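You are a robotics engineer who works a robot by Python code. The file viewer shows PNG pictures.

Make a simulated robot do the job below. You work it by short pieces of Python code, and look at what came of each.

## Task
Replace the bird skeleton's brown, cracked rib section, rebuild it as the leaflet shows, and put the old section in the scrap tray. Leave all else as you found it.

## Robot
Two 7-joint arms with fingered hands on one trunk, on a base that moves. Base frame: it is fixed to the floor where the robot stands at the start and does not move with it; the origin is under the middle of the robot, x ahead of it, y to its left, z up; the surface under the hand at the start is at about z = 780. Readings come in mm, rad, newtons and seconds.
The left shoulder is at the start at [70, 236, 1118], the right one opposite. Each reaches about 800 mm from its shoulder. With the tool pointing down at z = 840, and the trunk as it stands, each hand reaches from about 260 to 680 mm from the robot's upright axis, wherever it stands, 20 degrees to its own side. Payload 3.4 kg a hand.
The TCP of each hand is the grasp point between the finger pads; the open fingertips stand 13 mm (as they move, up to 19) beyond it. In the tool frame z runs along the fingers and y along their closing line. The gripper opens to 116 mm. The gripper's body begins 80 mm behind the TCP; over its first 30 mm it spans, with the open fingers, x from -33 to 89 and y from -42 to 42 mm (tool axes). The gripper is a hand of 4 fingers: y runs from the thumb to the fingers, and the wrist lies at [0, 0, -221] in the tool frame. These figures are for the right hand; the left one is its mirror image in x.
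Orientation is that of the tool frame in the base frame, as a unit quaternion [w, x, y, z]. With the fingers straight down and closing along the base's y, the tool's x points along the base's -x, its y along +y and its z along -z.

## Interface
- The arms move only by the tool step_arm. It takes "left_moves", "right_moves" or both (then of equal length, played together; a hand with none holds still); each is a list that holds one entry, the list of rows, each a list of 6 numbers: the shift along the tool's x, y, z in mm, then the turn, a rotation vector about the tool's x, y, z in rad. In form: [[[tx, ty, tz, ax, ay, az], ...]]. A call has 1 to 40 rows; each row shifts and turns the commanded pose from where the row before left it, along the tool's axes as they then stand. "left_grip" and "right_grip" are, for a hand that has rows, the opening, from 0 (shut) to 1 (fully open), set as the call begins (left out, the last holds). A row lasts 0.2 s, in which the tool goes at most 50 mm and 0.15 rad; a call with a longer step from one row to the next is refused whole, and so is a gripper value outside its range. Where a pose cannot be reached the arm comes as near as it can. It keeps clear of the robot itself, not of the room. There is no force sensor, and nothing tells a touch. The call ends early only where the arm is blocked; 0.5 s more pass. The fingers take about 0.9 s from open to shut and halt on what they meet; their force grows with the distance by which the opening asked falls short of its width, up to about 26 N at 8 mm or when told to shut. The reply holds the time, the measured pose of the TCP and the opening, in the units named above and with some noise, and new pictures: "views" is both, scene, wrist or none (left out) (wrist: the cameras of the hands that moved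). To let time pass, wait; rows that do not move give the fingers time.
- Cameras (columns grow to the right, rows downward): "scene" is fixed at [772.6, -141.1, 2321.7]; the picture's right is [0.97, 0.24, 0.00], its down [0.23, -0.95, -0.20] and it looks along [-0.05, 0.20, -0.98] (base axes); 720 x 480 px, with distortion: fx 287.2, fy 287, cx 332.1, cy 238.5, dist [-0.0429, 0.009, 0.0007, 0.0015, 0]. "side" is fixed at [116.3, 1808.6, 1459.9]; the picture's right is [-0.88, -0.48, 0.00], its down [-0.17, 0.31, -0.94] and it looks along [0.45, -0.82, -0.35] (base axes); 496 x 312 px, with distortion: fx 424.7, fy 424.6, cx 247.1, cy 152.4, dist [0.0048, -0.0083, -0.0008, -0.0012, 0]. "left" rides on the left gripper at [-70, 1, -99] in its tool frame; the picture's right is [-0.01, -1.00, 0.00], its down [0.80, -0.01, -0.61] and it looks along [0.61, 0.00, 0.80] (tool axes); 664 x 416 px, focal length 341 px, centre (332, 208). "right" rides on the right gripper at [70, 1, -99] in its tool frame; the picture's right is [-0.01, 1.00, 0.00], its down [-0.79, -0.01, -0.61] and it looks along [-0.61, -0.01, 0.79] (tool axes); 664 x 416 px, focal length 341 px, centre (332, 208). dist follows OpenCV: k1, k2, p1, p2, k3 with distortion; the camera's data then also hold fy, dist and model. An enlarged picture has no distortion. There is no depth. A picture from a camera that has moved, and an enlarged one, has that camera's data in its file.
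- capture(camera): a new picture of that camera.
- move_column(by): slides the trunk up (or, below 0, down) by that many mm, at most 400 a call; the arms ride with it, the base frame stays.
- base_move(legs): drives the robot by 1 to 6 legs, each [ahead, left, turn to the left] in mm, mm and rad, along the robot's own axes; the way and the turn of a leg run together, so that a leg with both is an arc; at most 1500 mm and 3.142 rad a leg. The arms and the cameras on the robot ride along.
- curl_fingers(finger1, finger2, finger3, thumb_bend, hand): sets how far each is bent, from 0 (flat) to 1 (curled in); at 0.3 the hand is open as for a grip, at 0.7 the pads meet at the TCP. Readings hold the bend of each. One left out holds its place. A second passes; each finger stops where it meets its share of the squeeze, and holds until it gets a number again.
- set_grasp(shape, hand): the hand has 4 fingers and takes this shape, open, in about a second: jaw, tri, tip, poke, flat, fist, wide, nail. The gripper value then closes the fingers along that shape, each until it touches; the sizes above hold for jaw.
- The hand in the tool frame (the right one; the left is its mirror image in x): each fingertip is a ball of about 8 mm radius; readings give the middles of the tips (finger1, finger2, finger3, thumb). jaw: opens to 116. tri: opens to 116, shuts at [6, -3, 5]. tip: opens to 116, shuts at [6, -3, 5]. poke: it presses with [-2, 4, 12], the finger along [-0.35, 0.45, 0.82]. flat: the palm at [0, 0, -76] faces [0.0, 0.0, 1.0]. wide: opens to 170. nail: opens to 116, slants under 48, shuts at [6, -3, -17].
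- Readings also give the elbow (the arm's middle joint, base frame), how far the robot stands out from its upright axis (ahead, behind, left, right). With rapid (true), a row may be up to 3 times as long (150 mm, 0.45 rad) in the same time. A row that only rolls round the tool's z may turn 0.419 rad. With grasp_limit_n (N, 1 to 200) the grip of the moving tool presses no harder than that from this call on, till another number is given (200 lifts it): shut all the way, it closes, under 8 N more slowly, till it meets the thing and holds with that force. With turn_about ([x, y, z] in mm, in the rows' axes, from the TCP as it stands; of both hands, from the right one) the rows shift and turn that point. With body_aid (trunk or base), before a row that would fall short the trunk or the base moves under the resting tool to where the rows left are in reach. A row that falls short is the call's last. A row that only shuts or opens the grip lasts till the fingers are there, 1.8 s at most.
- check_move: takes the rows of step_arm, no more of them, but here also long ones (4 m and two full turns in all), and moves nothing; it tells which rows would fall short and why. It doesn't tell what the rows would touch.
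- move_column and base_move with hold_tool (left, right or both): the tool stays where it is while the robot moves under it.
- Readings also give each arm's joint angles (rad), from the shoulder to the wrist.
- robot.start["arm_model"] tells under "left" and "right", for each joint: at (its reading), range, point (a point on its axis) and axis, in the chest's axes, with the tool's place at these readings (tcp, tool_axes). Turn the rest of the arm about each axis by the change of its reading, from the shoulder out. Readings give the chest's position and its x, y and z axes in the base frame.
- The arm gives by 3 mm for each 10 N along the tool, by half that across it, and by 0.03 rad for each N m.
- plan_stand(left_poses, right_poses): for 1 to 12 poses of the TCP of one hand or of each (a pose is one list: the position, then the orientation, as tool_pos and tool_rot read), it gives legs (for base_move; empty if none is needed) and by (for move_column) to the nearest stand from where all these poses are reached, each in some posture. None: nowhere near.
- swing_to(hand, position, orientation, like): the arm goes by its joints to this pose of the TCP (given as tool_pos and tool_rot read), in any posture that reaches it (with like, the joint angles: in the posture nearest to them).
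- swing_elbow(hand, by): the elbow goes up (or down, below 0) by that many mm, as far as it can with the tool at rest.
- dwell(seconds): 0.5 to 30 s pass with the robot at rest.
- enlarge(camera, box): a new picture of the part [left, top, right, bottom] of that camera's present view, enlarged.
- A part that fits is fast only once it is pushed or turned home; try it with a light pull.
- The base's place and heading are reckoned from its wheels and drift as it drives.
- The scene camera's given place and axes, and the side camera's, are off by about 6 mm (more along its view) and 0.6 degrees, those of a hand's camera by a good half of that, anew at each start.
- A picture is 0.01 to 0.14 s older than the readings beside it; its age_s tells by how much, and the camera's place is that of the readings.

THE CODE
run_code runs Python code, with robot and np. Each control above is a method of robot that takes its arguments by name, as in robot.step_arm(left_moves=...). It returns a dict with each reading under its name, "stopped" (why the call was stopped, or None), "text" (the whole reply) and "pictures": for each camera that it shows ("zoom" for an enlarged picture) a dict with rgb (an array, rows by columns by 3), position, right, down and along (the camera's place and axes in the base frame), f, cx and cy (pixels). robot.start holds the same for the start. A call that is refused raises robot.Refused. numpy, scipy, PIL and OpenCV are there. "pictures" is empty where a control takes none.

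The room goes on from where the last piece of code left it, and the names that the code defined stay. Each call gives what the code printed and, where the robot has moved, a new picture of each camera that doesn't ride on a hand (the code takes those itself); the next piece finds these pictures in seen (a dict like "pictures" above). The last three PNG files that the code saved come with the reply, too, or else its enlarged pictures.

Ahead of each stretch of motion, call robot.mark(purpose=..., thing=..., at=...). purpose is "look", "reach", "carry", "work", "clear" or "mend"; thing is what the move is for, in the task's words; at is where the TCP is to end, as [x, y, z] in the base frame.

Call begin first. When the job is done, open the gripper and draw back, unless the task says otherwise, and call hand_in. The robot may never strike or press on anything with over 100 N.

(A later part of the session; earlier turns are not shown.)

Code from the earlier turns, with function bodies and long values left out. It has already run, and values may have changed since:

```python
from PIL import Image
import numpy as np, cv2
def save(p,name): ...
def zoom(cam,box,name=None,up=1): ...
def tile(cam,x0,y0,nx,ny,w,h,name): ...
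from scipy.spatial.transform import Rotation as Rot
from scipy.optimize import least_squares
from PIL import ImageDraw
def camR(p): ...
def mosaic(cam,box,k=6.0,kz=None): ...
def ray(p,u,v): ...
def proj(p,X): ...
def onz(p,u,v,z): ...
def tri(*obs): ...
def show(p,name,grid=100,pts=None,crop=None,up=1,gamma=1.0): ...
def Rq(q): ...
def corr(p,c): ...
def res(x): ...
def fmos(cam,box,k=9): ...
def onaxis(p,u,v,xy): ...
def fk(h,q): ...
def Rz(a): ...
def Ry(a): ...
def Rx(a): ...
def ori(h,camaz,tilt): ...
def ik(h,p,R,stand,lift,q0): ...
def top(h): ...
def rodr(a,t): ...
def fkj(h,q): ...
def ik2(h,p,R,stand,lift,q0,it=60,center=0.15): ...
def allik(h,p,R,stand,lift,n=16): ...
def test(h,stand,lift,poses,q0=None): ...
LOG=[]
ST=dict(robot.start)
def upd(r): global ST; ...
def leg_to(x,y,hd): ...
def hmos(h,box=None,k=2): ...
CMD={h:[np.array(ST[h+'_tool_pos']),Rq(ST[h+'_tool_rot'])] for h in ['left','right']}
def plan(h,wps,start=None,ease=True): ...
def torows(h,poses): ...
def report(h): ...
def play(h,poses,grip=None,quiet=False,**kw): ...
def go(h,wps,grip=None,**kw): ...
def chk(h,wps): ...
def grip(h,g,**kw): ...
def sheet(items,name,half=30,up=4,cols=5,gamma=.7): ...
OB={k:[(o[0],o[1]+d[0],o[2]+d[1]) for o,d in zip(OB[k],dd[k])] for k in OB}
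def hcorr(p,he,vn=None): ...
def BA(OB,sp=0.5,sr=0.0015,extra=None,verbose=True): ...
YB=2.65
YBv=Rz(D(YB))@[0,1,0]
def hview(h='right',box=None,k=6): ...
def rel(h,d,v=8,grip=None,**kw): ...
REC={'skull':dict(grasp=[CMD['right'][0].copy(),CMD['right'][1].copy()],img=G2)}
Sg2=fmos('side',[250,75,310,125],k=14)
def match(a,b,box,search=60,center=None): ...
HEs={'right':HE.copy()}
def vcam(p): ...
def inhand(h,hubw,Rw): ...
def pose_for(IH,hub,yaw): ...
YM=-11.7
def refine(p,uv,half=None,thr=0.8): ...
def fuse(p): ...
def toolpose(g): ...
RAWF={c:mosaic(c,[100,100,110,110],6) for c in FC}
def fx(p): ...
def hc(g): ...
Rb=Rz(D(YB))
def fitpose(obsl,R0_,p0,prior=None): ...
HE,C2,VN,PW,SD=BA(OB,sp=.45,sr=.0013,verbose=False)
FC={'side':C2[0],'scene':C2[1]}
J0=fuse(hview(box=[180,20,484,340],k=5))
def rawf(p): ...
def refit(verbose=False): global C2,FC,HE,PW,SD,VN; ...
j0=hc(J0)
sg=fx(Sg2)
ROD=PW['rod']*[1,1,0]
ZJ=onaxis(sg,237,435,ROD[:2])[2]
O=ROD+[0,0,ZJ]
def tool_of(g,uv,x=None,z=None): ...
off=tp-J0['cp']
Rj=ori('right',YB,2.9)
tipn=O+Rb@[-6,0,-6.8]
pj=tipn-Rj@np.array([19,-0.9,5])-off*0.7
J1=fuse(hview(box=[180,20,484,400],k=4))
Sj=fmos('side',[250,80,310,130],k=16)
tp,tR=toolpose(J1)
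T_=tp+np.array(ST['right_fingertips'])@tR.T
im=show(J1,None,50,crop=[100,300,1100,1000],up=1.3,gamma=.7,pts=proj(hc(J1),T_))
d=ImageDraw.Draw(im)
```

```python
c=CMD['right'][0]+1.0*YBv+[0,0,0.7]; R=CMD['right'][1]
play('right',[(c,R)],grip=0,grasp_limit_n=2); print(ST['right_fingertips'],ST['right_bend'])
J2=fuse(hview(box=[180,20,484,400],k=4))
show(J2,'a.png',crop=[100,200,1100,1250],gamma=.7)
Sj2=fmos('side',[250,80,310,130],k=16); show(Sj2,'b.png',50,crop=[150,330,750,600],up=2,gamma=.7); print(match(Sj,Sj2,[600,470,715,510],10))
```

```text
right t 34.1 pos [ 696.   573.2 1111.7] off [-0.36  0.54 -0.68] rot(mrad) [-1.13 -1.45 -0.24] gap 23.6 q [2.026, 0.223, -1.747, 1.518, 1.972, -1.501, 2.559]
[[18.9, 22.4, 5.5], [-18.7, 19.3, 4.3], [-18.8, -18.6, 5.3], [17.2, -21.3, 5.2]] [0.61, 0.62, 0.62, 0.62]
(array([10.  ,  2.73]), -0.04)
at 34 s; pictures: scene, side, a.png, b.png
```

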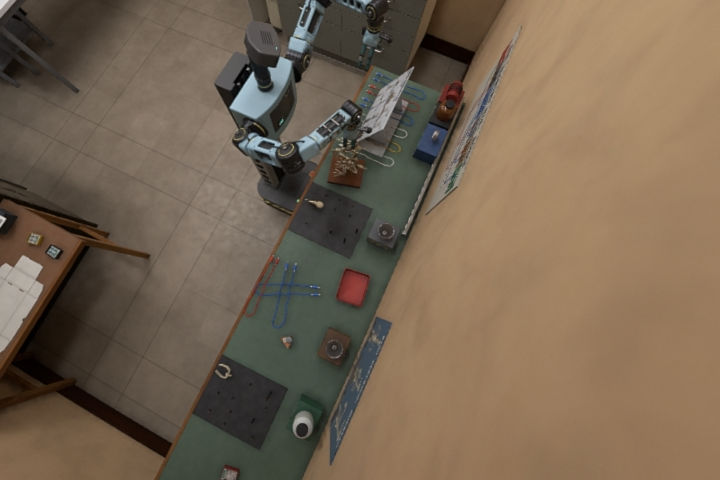

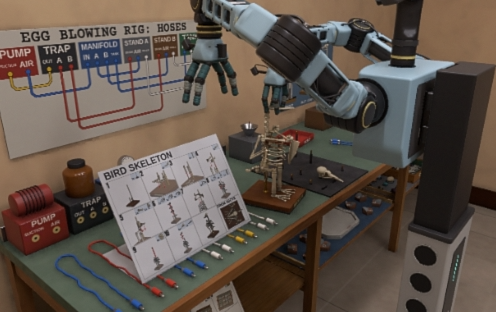

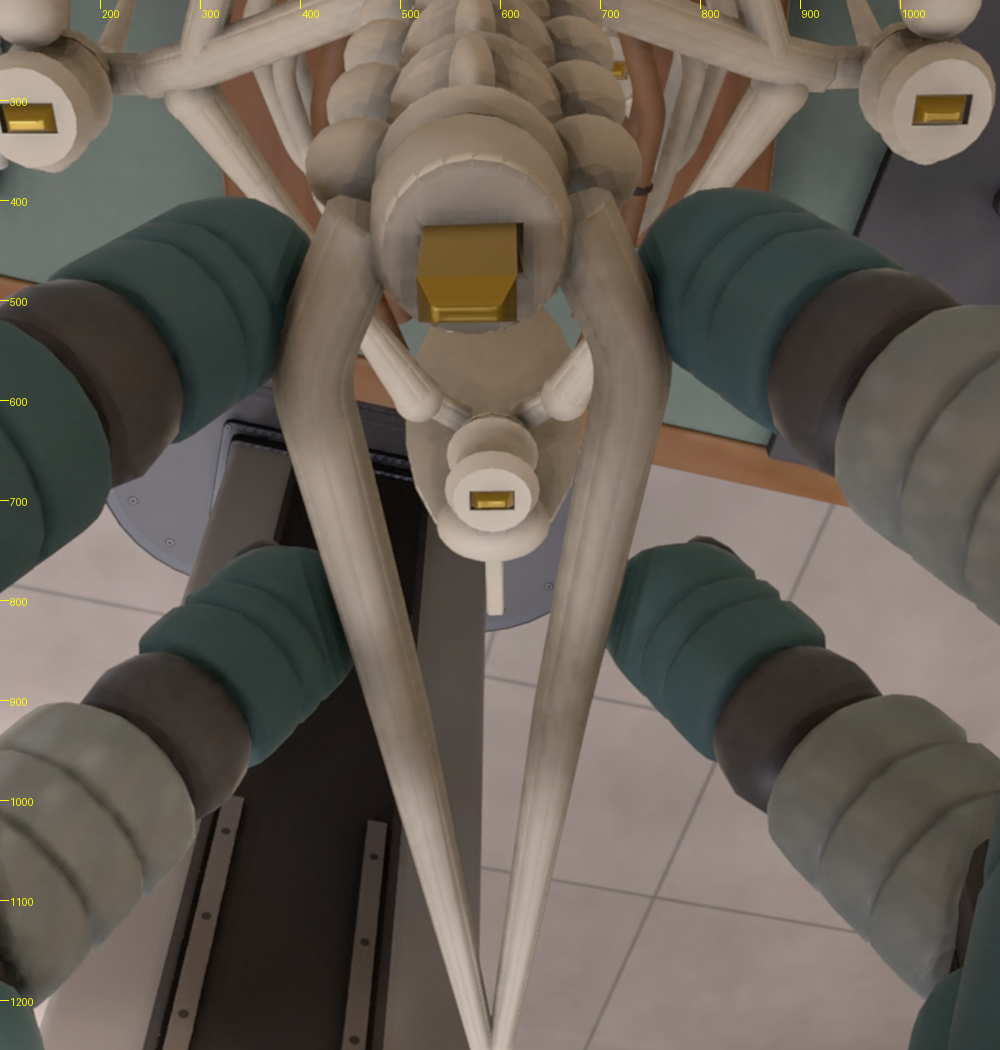

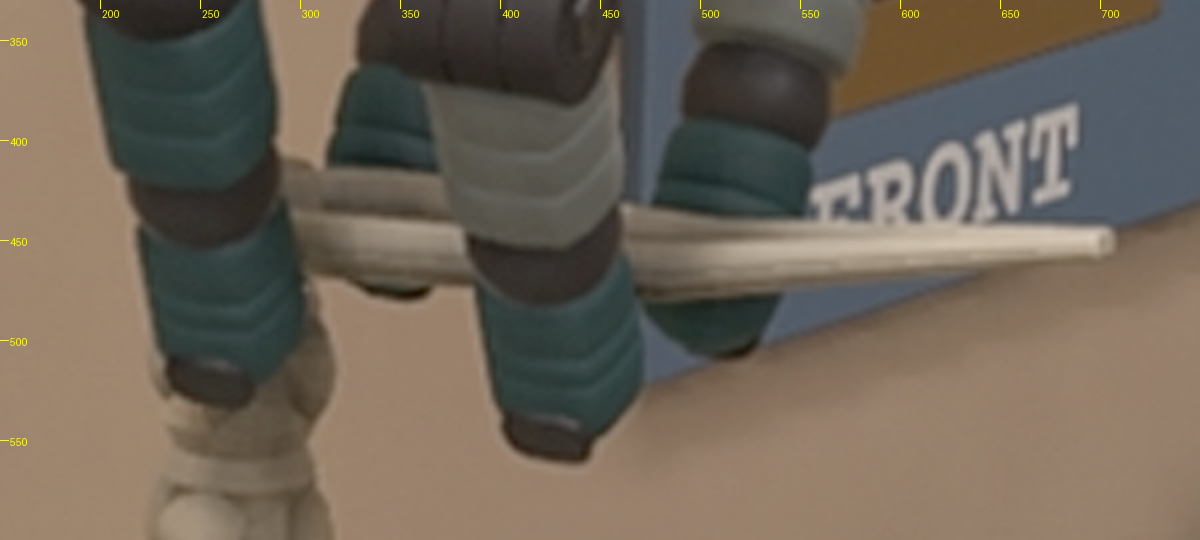

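```python
for s in LOG[2:]: print(s['t'],s['right_finger_gap'],s['right_bend'],[round(abs(t[1]),1) for t in s['right_fingertips']])
J2b=fuse(hview(box=[180,20,484,400],k=4)); print(match(J2,J2b,[520,1150,680,1280],20))
for nm,b,c in [('th',[120,420,300,600],(60,0)),('f1',[850,400,1000,580],(-60,0)),('f3',[240,770,370,900],(80,0)),('f2',[800,760,930,900],(-80,0))]: print(nm,match(J1,J2,b,40,c))
Image.fromarray(np.hstack([np.array(show(J1,None,50,crop=[380,280,780,600],up=1.9,gamma=.7)),np.array(show(J2,None,50,crop=[380,280,780,600],up=1.9,gamma=.7))])).save('a.png')
```

```text
9.9 68.8 [0.46, 0.46, 0.46, 0.46] [42.6, 41.6, 41.7, 43.1]
13.0 68.8 [0.46, 0.46, 0.46, 0.46] [42.6, 41.6, 41.7, 43.1]
14.8 57.8 [0.5, 0.5, 0.5, 0.5] [36.8, 37.5, 36.9, 37.4]
15.7 40.1 [0.58, 0.58, 0.58, 0.56] [25.5, 25.9, 25.6, 26.4]
17.1 23.9 [0.6, 0.65, 0.64, 0.6] [22.9, 15.2, 16.7, 22.7]
19.0 23.1 [0.63, 0.66, 0.66, 0.61] [18.5, 14.2, 14.5, 18.7]
23.6 20.4 [0.66, 0.66, 0.66, 0.62] [14.7, 14.2, 14.5, 16.0]
25.1 20.2 [0.67, 0.67, 0.66, 0.63] [13.1, 12.8, 14.5, 16.0]
26.5 19.7 [0.67, 0.67, 0.66, 0.63] [13.1, 12.8, 14.5, 16.0]
27.7 48.5 [0.54, 0.53, 0.54, 0.53] [31.0, 32.0, 31.4, 32.1]
32.0 41.2 [0.56, 0.56, 0.56, 0.56] [27.8, 27.9, 27.6, 28.7]
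33.4 39.4 [0.56, 0.56, 0.56, 0.56] [27.8, 28.3, 27.6, 28.1]
34.1 23.6 [0.61, 0.62, 0.62, 0.62] [22.4, 19.3, 18.6, 21.3]
(array([-0.  ,  0.01]), 1.0)
th (array([87.23, -1.55]), 0.83)
f1 (array([-71.68,  -1.4 ]), 0.82)
f3 (array([ 52.92, -17.51]), 0.53)
f2 (array([-76.62,   2.55]), 0.94)
at 34 s; pictures: a.png
```

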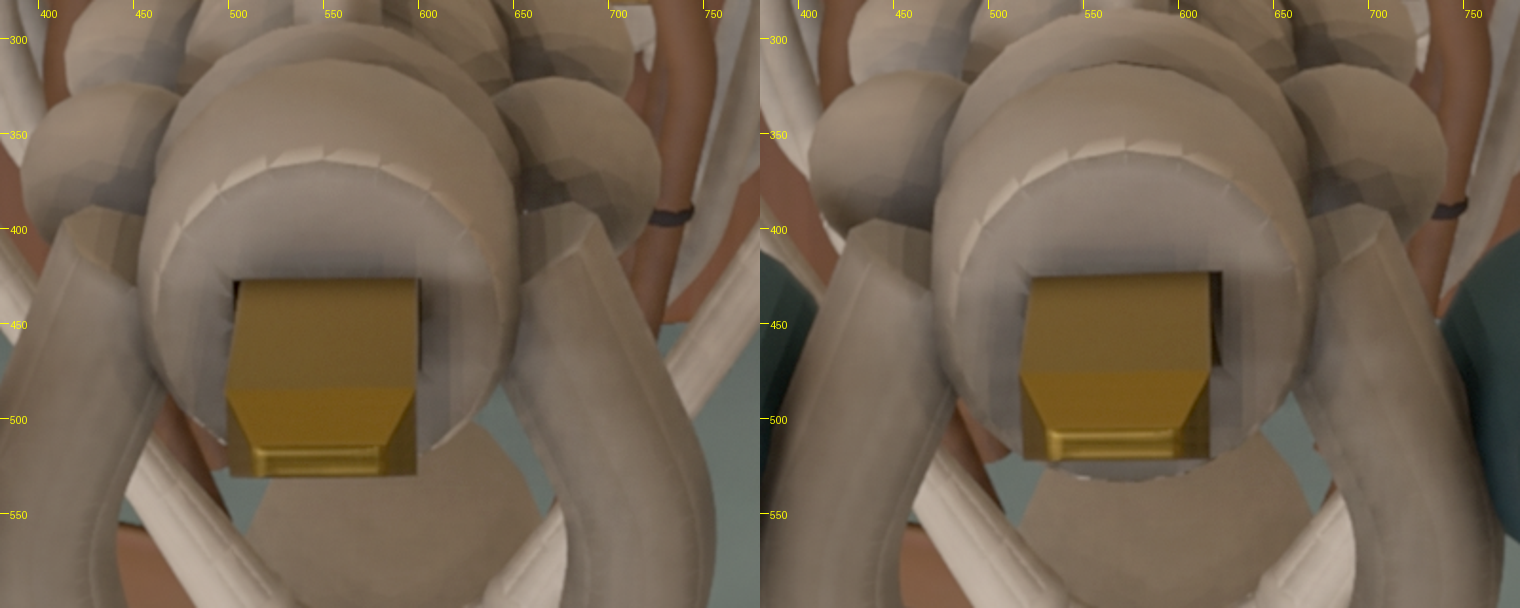

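```python
def curl(h,b):
    r=upd(robot.curl_fingers(finger1=b[0],finger2=b[1],finger3=b[2],thumb_bend=b[3],hand=h)); print(ST['t'],ST[h+'_fingertips'],ST[h+'_bend'],ST[h+'_finger_gap']); return r
curl('right',[.600,.619,.619,.600])
J3=fuse(hview(box=[180,20,484,400],k=4))
show(J3,'a.png',crop=[100,200,1100,1300],gamma=.7)
Sj3=fmos('side',[250,80,310,130],k=16); show(Sj3,'b.png',50,crop=[150,330,750,600],up=2,gamma=.7)
```

```text
35.6 [[18.9, 22.4, 5.5], [-18.7, 19.3, 4.3], [-18.7, -20.0, 5.0], [17.9, -23.6, 5.0]] [0.61, 0.62, 0.62, 0.6] 30.2
at 36 s; pictures: scene, side, a.png, b.png
```

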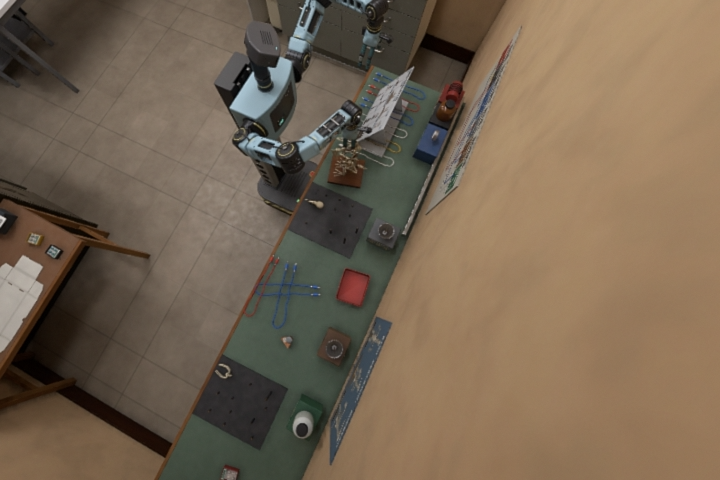

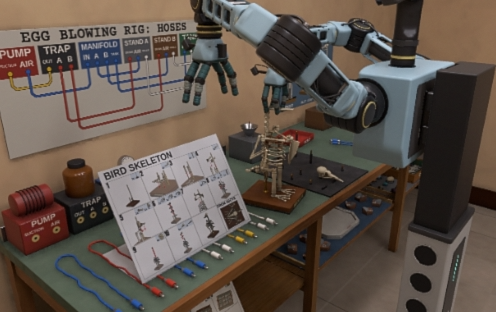

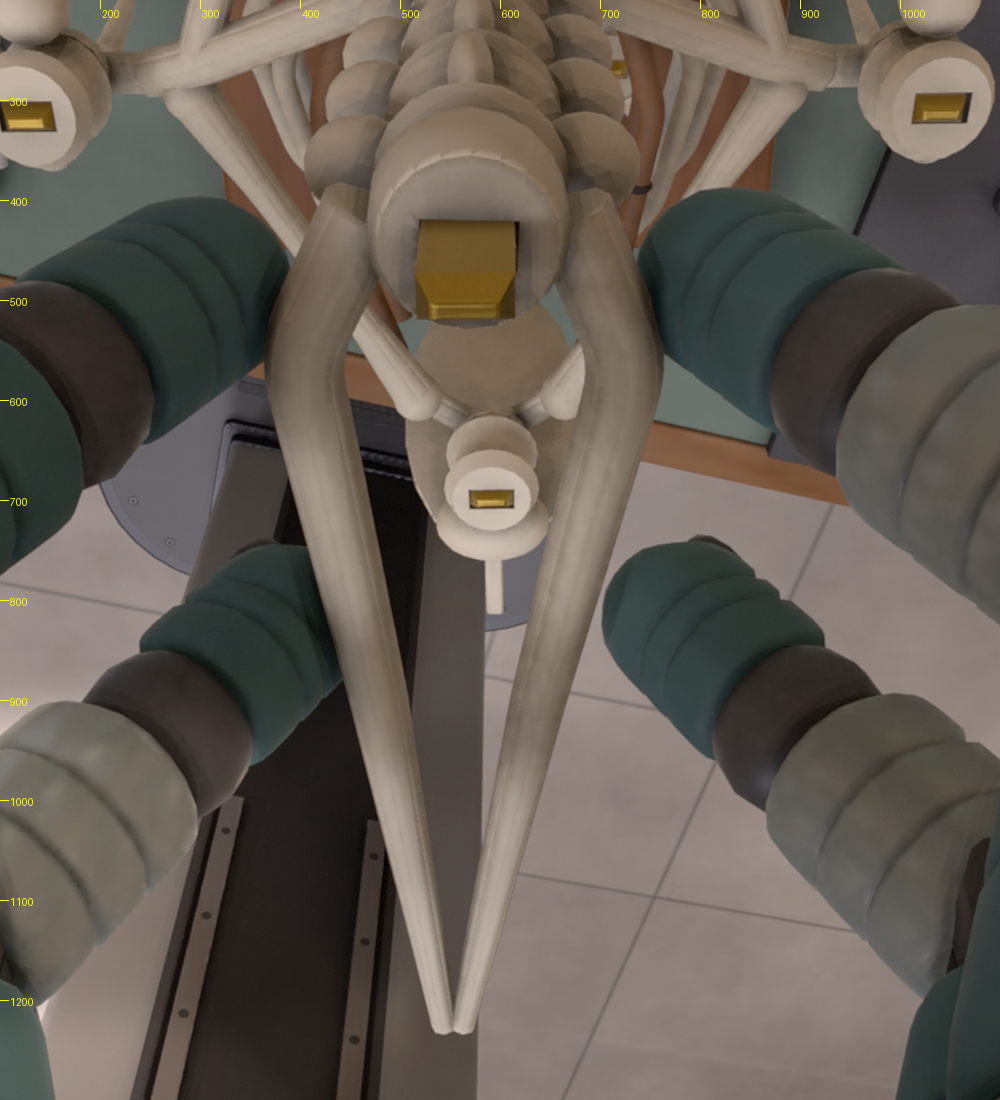

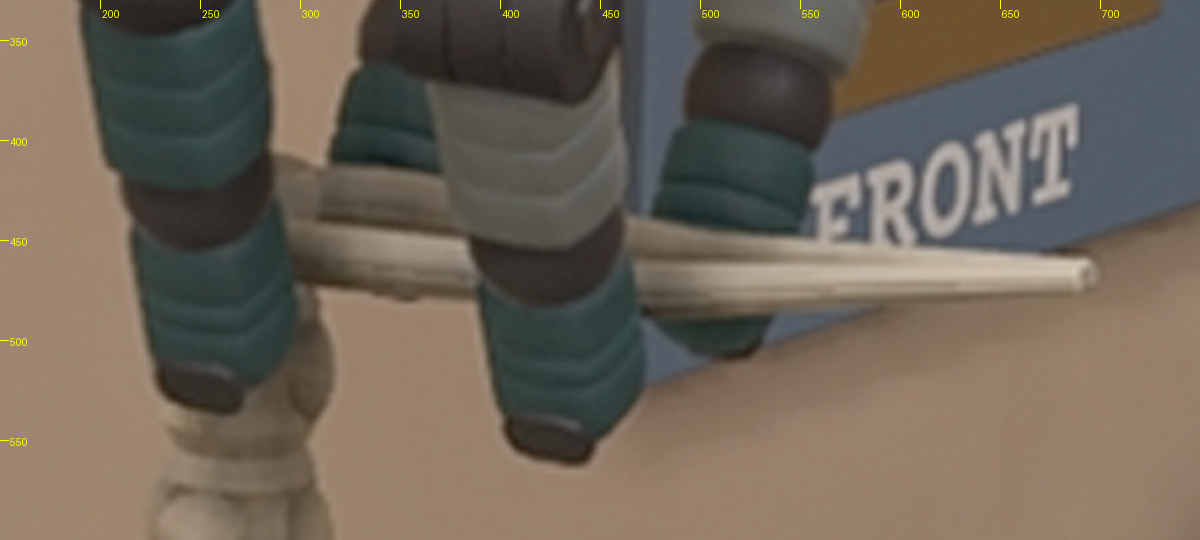

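```python
curl('right',[.607,.629,.622,.606])
J4=fuse(hview(box=[180,20,484,400],k=4))
show(J4,'a.png',crop=[100,200,1100,1300],gamma=.7)
Sj4=fmos('side',[250,80,310,130],k=16); show(Sj4,'b.png',50,crop=[150,330,750,600],up=2,gamma=.7)
```

```text
36.5 [[19.3, 23.0, 4.5], [-18.7, 19.3, 4.3], [-18.8, -19.0, 4.5], [18.4, -22.3, 4.6]] [0.6, 0.62, 0.62, 0.61] 30.1
at 37 s; pictures: scene, side, a.png, b.png
```

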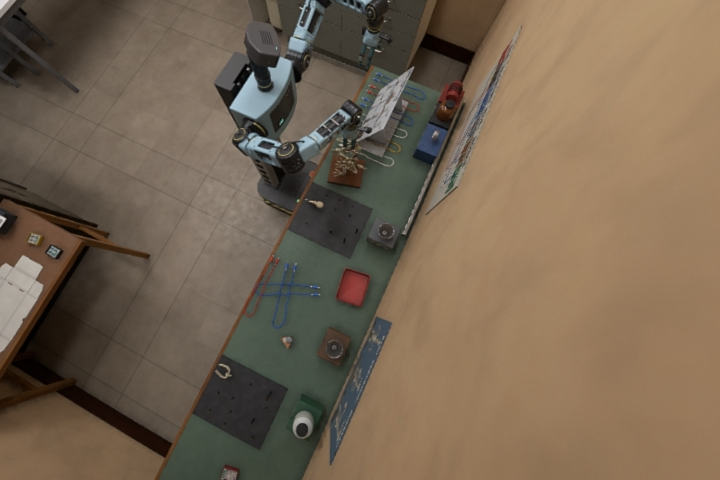

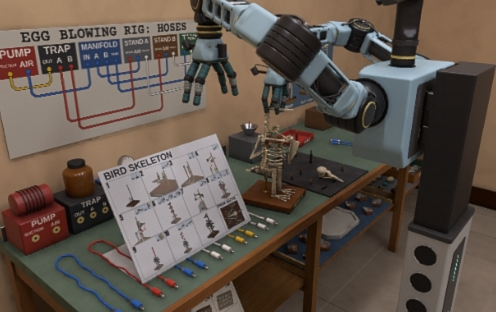

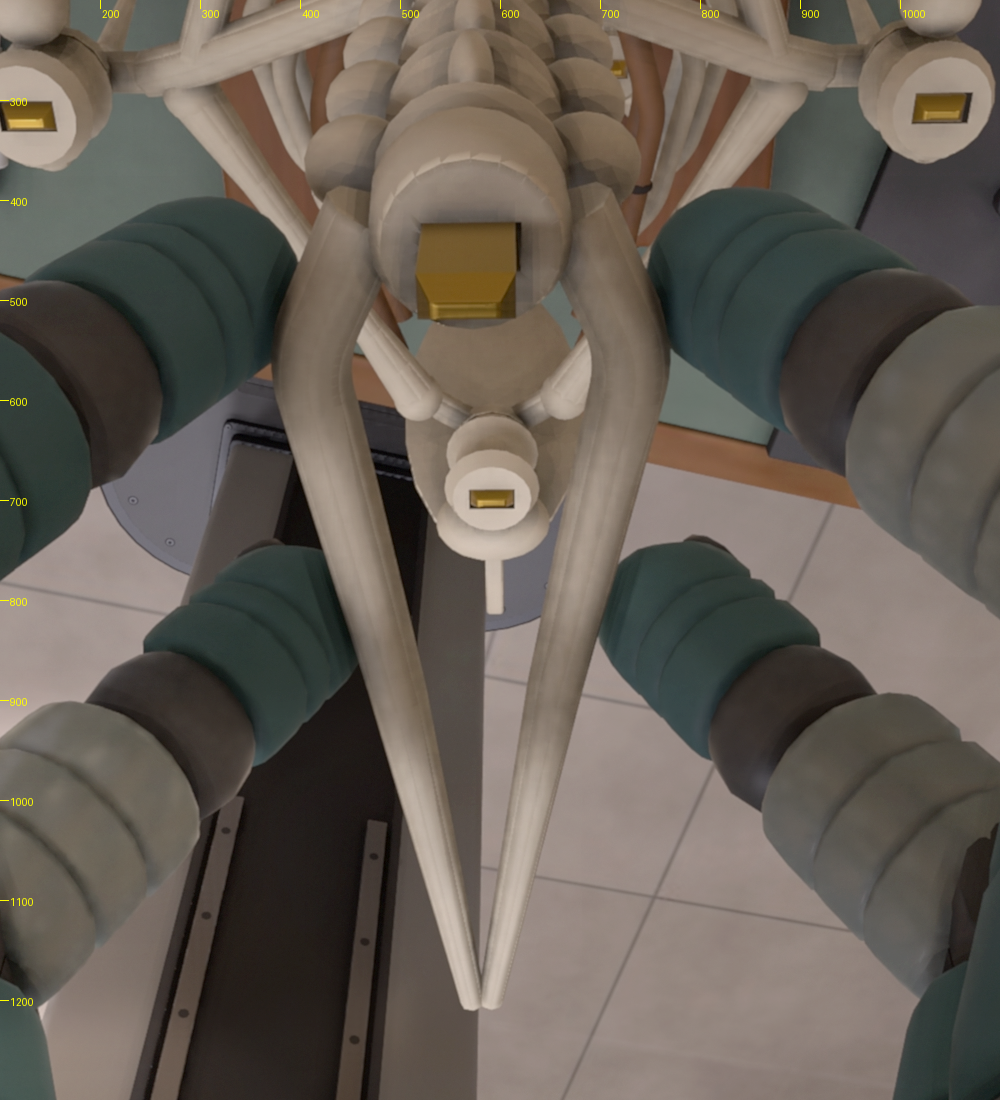

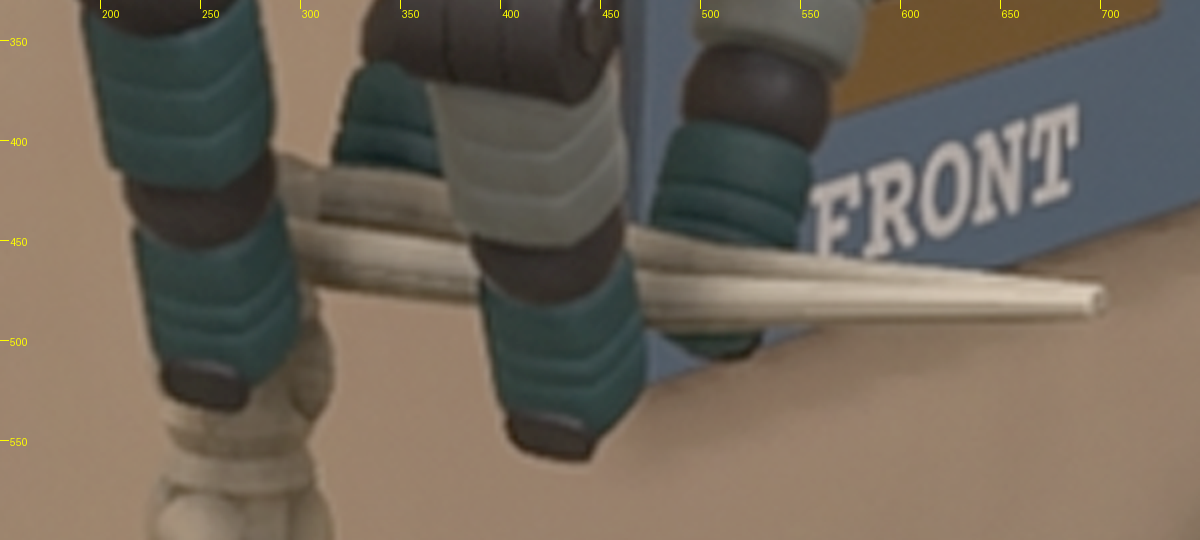

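```python
curl('right',[.617,.637,.627,.611])
J5=fuse(hview(box=[180,20,484,400],k=4))
Sj5=fmos('side',[250,80,310,130],k=16)
show(J5,'a.png',crop=[100,200,1100,1300],gamma=.7,up=.8)
show(Sj5,'b.png',50,crop=[150,330,750,600],up=2,gamma=.7)
```

```text
37.8 [[19.4, 21.7, 3.8], [-18.8, 18.6, 4.7], [-18.8, -19.0, 4.5], [18.4, -22.3, 4.6]] [0.6, 0.63, 0.62, 0.61] 29.2
at 38 s; pictures: scene, side, a.png, b.png
```

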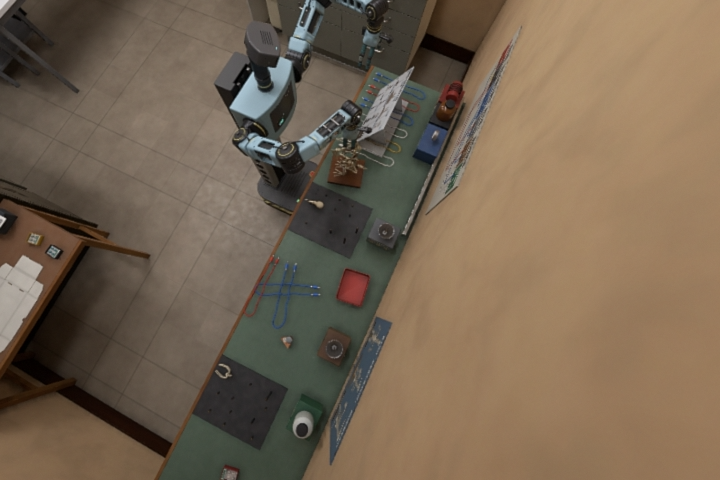

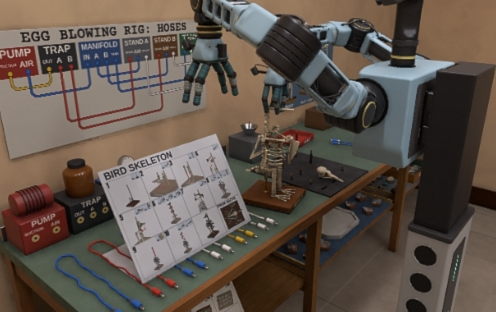

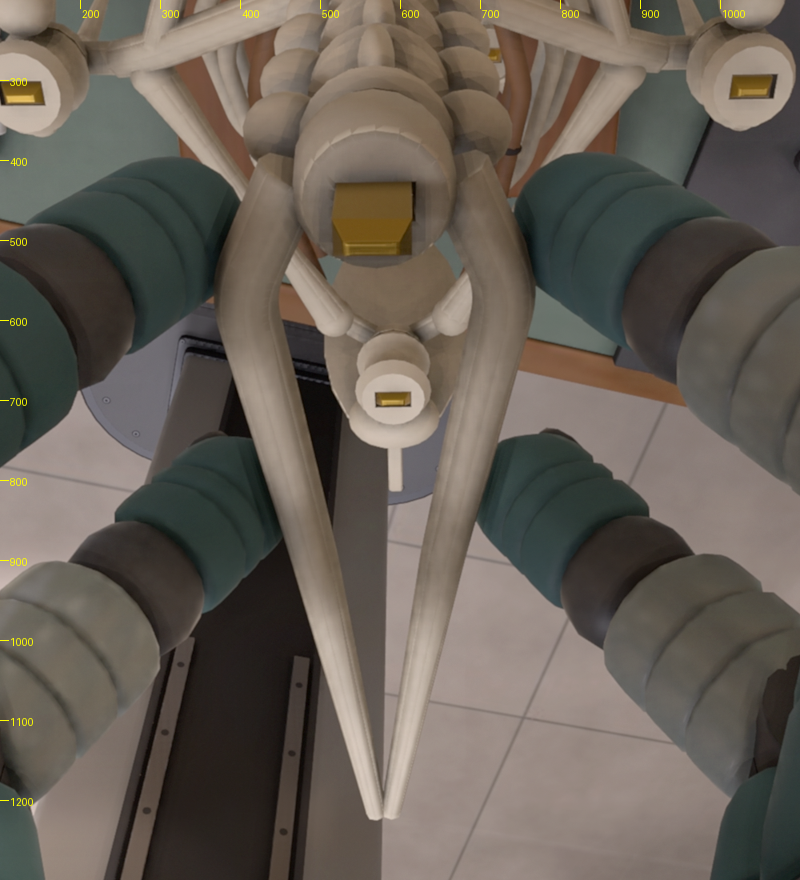

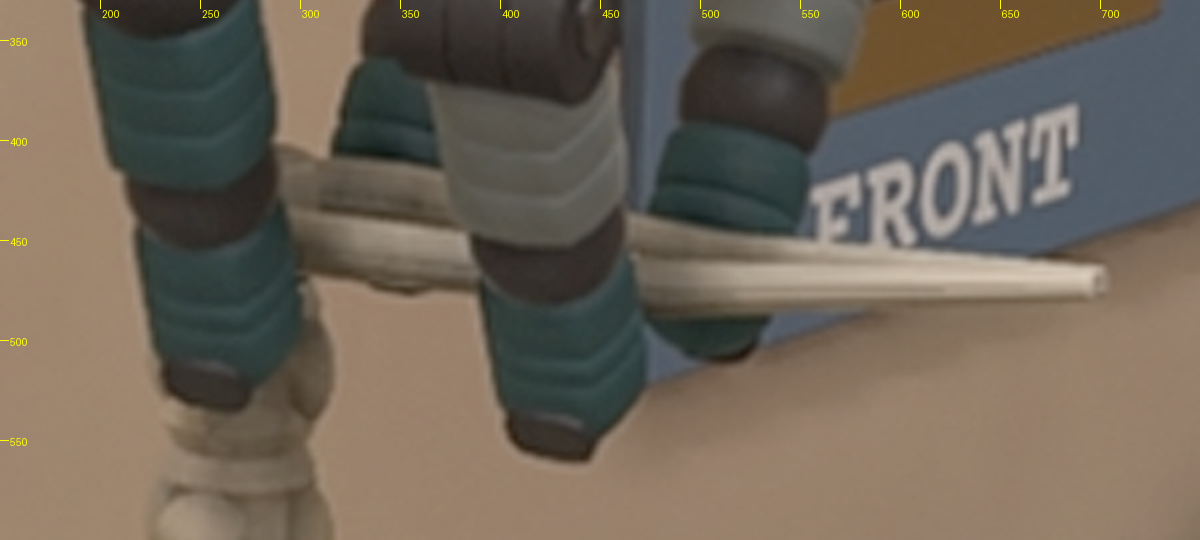

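```python
REC['jaw']=dict(grasp=[CMD['right'][0].copy(),CMD['right'][1].copy()],img=J5,bends=[.617,.637,.627,.611])
robot.mark(purpose='work',thing='jaw',at=list(CMD['right'][0]+[0,0,22]))
rel('right',[0,0,22],v=5); print(ST['right_fingertips'])
J6=fuse(hview(box=[180,20,484,400],k=4))
Sj6=fmos('side',[250,75,310,125],k=16)
show(J6,'a.png',crop=[100,200,1100,1300],gamma=.7)
show(Sj6,'b.png',50,crop=[150,280,750,600],up=2,gamma=.7)
print(match(J5,J6,[520,1150,640,1240],30),match(J5,J6,[380,390,480,620],30),match(J5,J6,[660,390,770,620],30))
```

```text
right t 39.2 pos [ 696.8  572.7 1134.6] off [0.44 0.04 0.22] rot(mrad) [-1.13 -1.45 -0.24] gap 26.9 q [2.051, 0.216, -1.719, 1.484, 1.995, -1.546, 2.545]
[[18.9, 21.6, 5.4], [-18.8, 18.6, 4.7], [-18.8, -19.0, 4.5], [18.9, -21.4, 5.7]]
(array([ 11.4 , -29.36]), 0.96) (array([-2.27,  0.41]), 0.37) (array([-9.2 , -7.82]), 0.52)
at 39 s; pictures: scene, side, a.png, b.png
```

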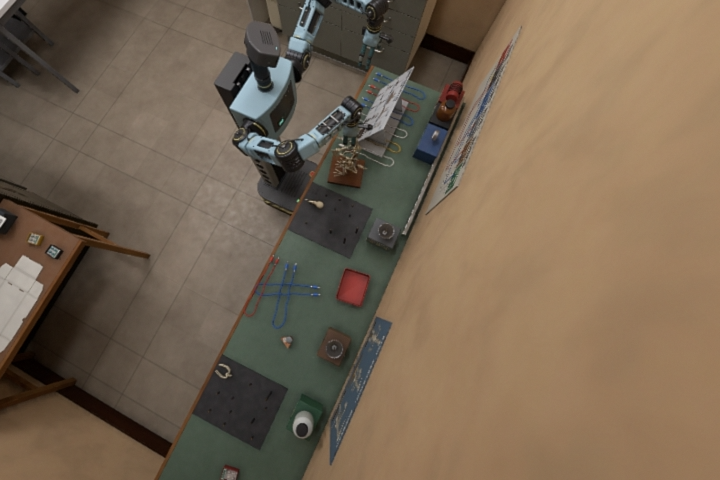

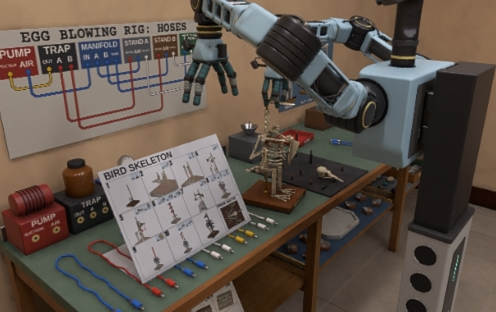

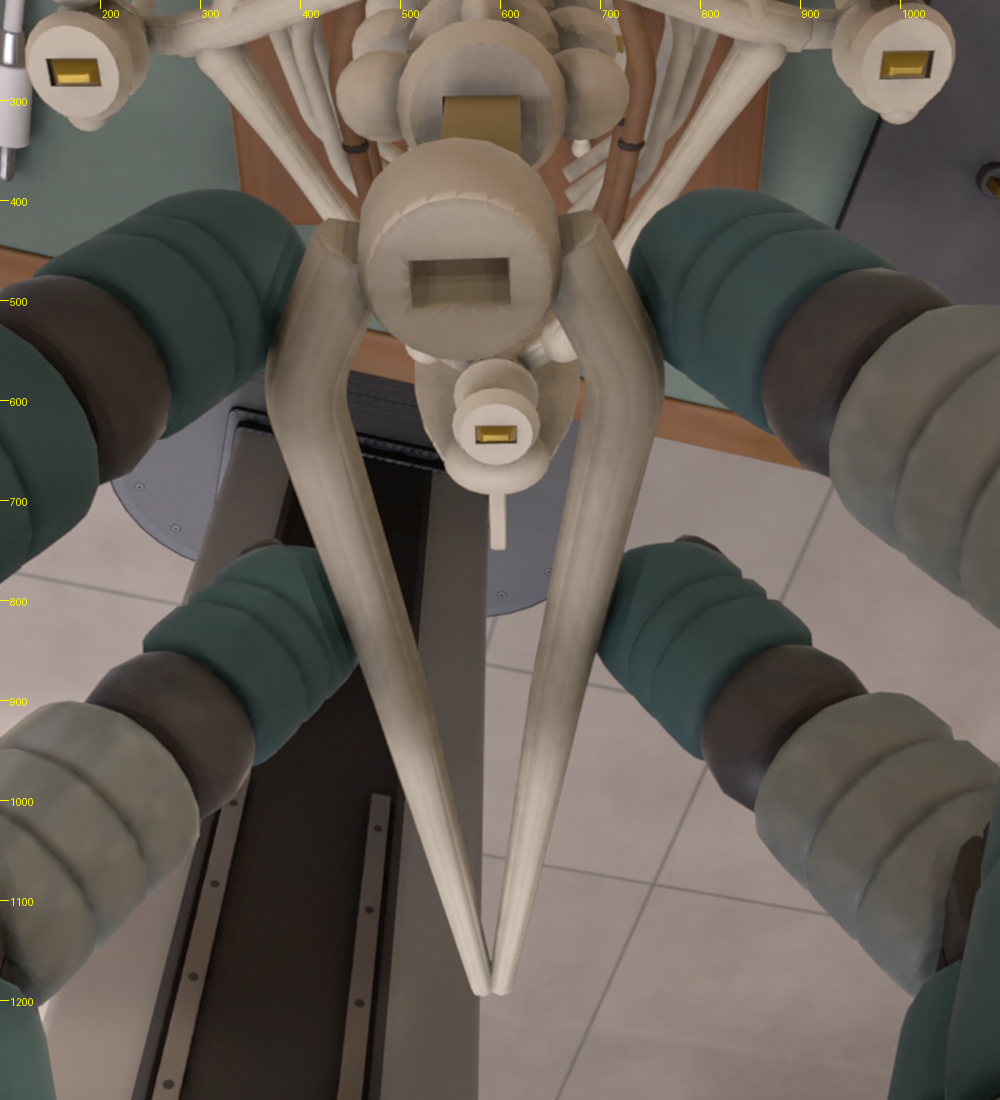

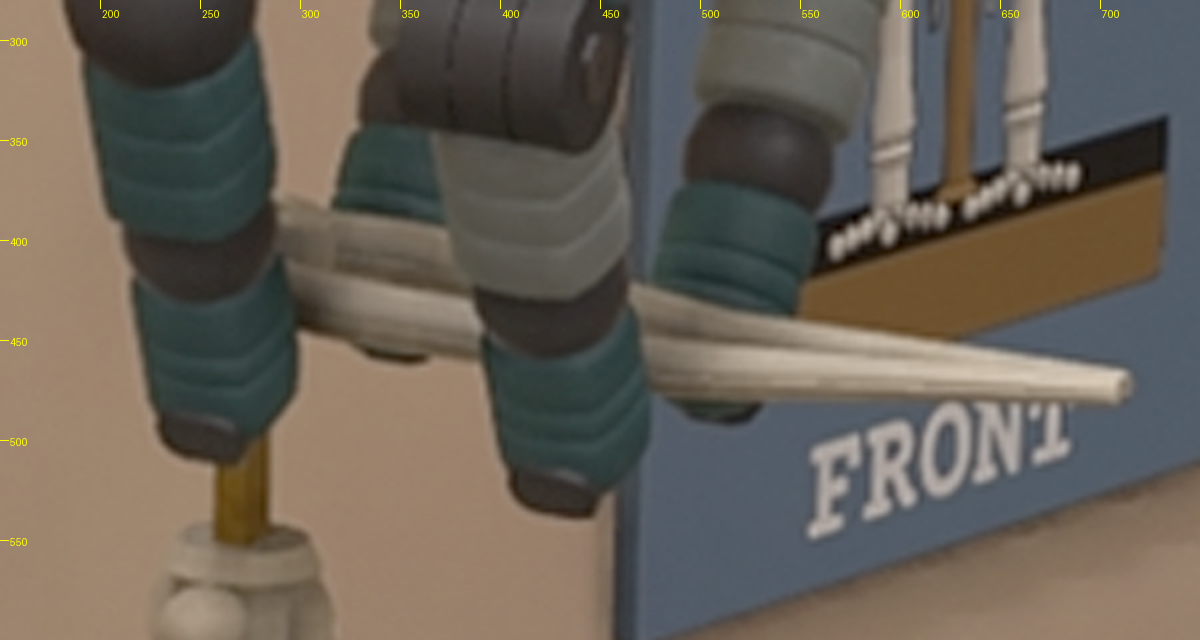

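```python
j1=hc(J1)
# model of the jaw, origin at the middle of its hub's top; the view J1 is tied to the rod tip it shows
dlt=PW['rod']-onz(j1,547.5,522,PW['rod'][2]); print('J1 shift',dlt); j1['position']=j1['position']+dlt
JM={'tipL':Rb.T@(onz(j1,568,1193,ZJ-5)-O),'tipR':Rb.T@(onz(j1,588,1193,ZJ-5)-O),'bl':Rb.T@(onz(j1,502,427,ZJ)-O),'br':Rb.T@(onz(j1,602,426,ZJ)-O),
    'rootL':Rb.T@(onz(j1,430,389,ZJ-4)-O),'rootR':Rb.T@(onz(j1,682,386,ZJ-4)-O)}
o_,d_=ray(fx(Sj),700,492); JM['tipS']=Rb.T@(o_+d_*((O+1.5*YBv-o_)@YBv)/(d_@YBv)-O)
for k in JM: print(k,JM[k])
sheet([('bl',J6,(510,460)),('br',J6,(610,458)),('fl',J6,(513,508)),('fr',J6,(608,506)),('tip',J6,(592,1190)),('rootL',J6,(430,419)),('rootR',J6,(683,412)),('S',Sj6,(711,473)),('S0',Sj,(700,492)),('tip0',J1,(578,1193))],'a.png')
```

```text
J1 shift [-0.45 -0.13  0.  ]
tipL [-94.62   1.33  -5.  ]
tipR [-94.65  -1.05  -5.  ]
bl [1.91 3.83 0.  ]
br [ 1.92 -3.77  0.  ]
rootL [ 3.53  9.59 -4.  ]
rootR [  3.58 -10.    -4.  ]
tipS [-94.91   1.5   -4.58]
at 39 s; pictures: a.png
```

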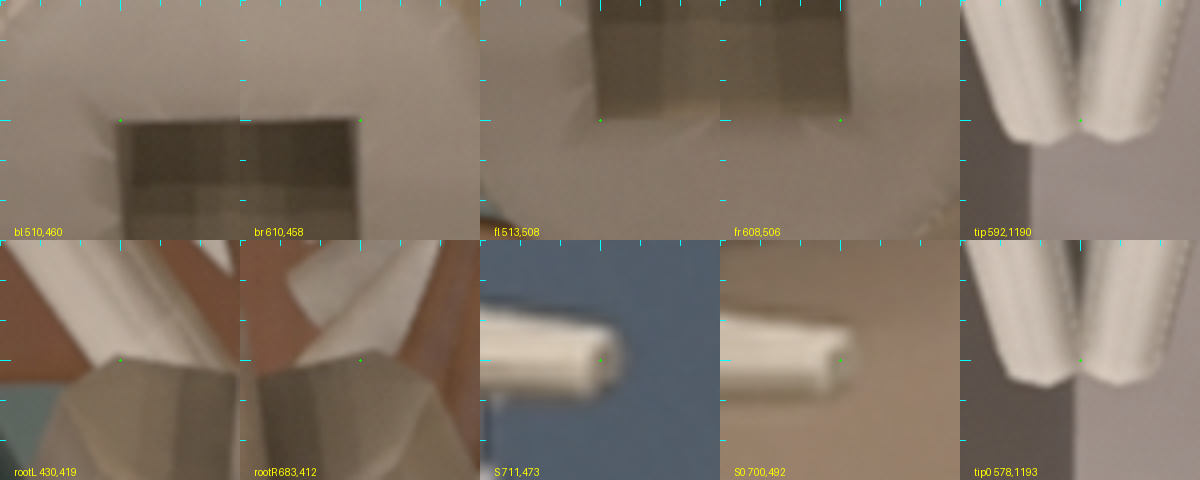

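```python
def tie(g,obsl):
    """shift the view so that known points fall on their pixels; returns the camera and the tool's pose"""
    c=hc(g); f=lambda x:np.concatenate([(proj({**c,'position':c['position']+x},X)-uv) for X,uv in obsl]+[x/0.6])
    x=least_squares(f,np.zeros(3)).x; c['position']=c['position']+x; p,R=toolpose(g); return c,p+x,R
j6,tp,tR=tie(J6,[(PW['wingL'],refine(J6,proj(hc(J6),PW['wingL']),22)),(PW['wingR'],refine(J6,proj(hc(J6),PW['wingR']),22)),(PW['stern'],(595.5,636))]); print(tp-J6['cp'])
ob=[(j6,JM['bl'],(509,460.5),1),(j6,JM['br'],(609.5,457.7),1),(j6,[-1.95,3.8,0],(512,508),2),(j6,[-1.95,-3.8,0],(610.7,505.3),2),(j6,JM['tipL'],(583,1190),1.5),(j6,JM['tipR'],(601,1190),1.5),(j6,JM['rootL'],(429.5,418),2),(j6,JM['rootR'],(686.5,409.5),2),(fx(Sj6),JM['tipS'],(712.5,472.7),1.5)]
ph,Rs=fitpose(ob,Rb,O+[0,0,25]); print(Rb.T@(ph-O),Rot.from_matrix(Rb.T@Rs).as_euler('ZYX',degrees=True))
mp=np.array([[2,9.4,-4],[-12.5,13.4,-5.6],[-30,11,-6.3],[-52,8,-7],[2,-9.4,-4],[-12.5,-13.4,-5.6],[-30,-11,-6.3],[-52,-8,-7],[-7.4,-2,0]])
Image.fromarray(np.vstack([np.array(show(Sj6,None,50,crop=[250,350,650,520],up=3,gamma=.7,pts=proj(fx(Sj6),ph+mp@Rs.T))),np.array(show(Sj,None,50,crop=[250,380,650,550],up=3,gamma=.7,pts=proj(fx(Sj),O+mp@Rb.T)))])).save('a.png')
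```

```text
[-0.68  0.3  -0.28]
res [-0.7  0.1 -0.2 -0.9 -0.  -0.3  0.  -0.8 -0.8 -0.2  0.4 -0.7  1.6  1.9  0.5  1.2  0.1 -1.2]
sd [0.18 0.05 0.44 0.85 0.21 0.09]
[-2.11  1.26 24.93] [ 0.73 -2.34  2.12]
at 39 s; pictures: a.png
```

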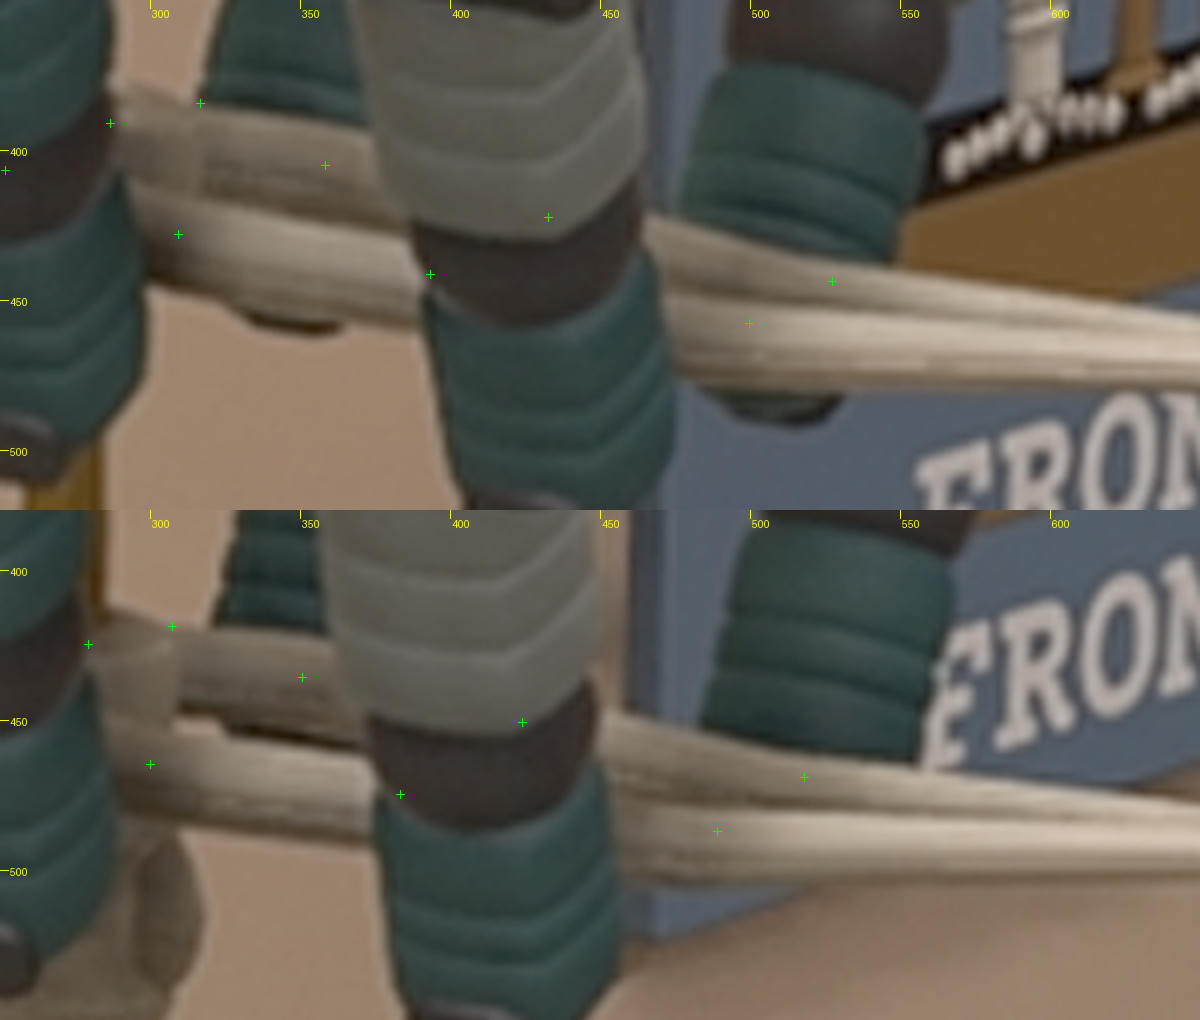

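```python
IH=[tR.T@(ph-12.2*Rs[:,2]-tp),tR.T@Rs]; print(IH[0])
p,R=pose_for(IH,PW['P1']+[0,0,28],YM); c=CMD['right'][0]
robot.mark(purpose='carry',thing='jaw',at=list(p-[0,0,40]))
Rm=CMD['right'][1]@Rot.from_rotvec(Rot.from_matrix(CMD['right'][1].T@R).as_rotvec()*.7).as_matrix()
go('right',[(np.array([c[0]-70,c[1]-150,c[2]]),Rm,26,70),(p+[0,0,70],R,30,60),(p,R,20)]); print(ST['right_fingertips'])
J7=fuse(hview(box=[180,20,484,400],k=4))
Sj7=fmos('side',[290,150,340,205],k=16)
show(J7,'a.png',crop=[100,100,1100,1300],gamma=.6,pts=proj(hc(J7),PW['P1']))
show(Sj7,'b.png',50,gamma=.7)
print(match(J6,J7,[520,1120,660,1210],30),match(J6,J7,[490,430,630,530],30))
```

```text
[24.65 -1.42  8.54]
right t 43.6 pos [590.7 406.6 841.3] off [ 0.81 -1.62 -0.67] rot(mrad) [3.32 0.67 6.84] gap 27.6 q [1.616, 0.775, -2.135, 2.026, 1.325, -1.115, 2.876]
[[18.9, 21.6, 5.4], [-18.8, 18.6, 4.7], [-18.8, -19.0, 4.5], [18.9, -21.4, 5.7]]
(array([-3.09,  3.99]), 0.67) (array([ 5.45, -8.98]), 0.93)
at 44 s; pictures: scene, side, a.png, b.png
```

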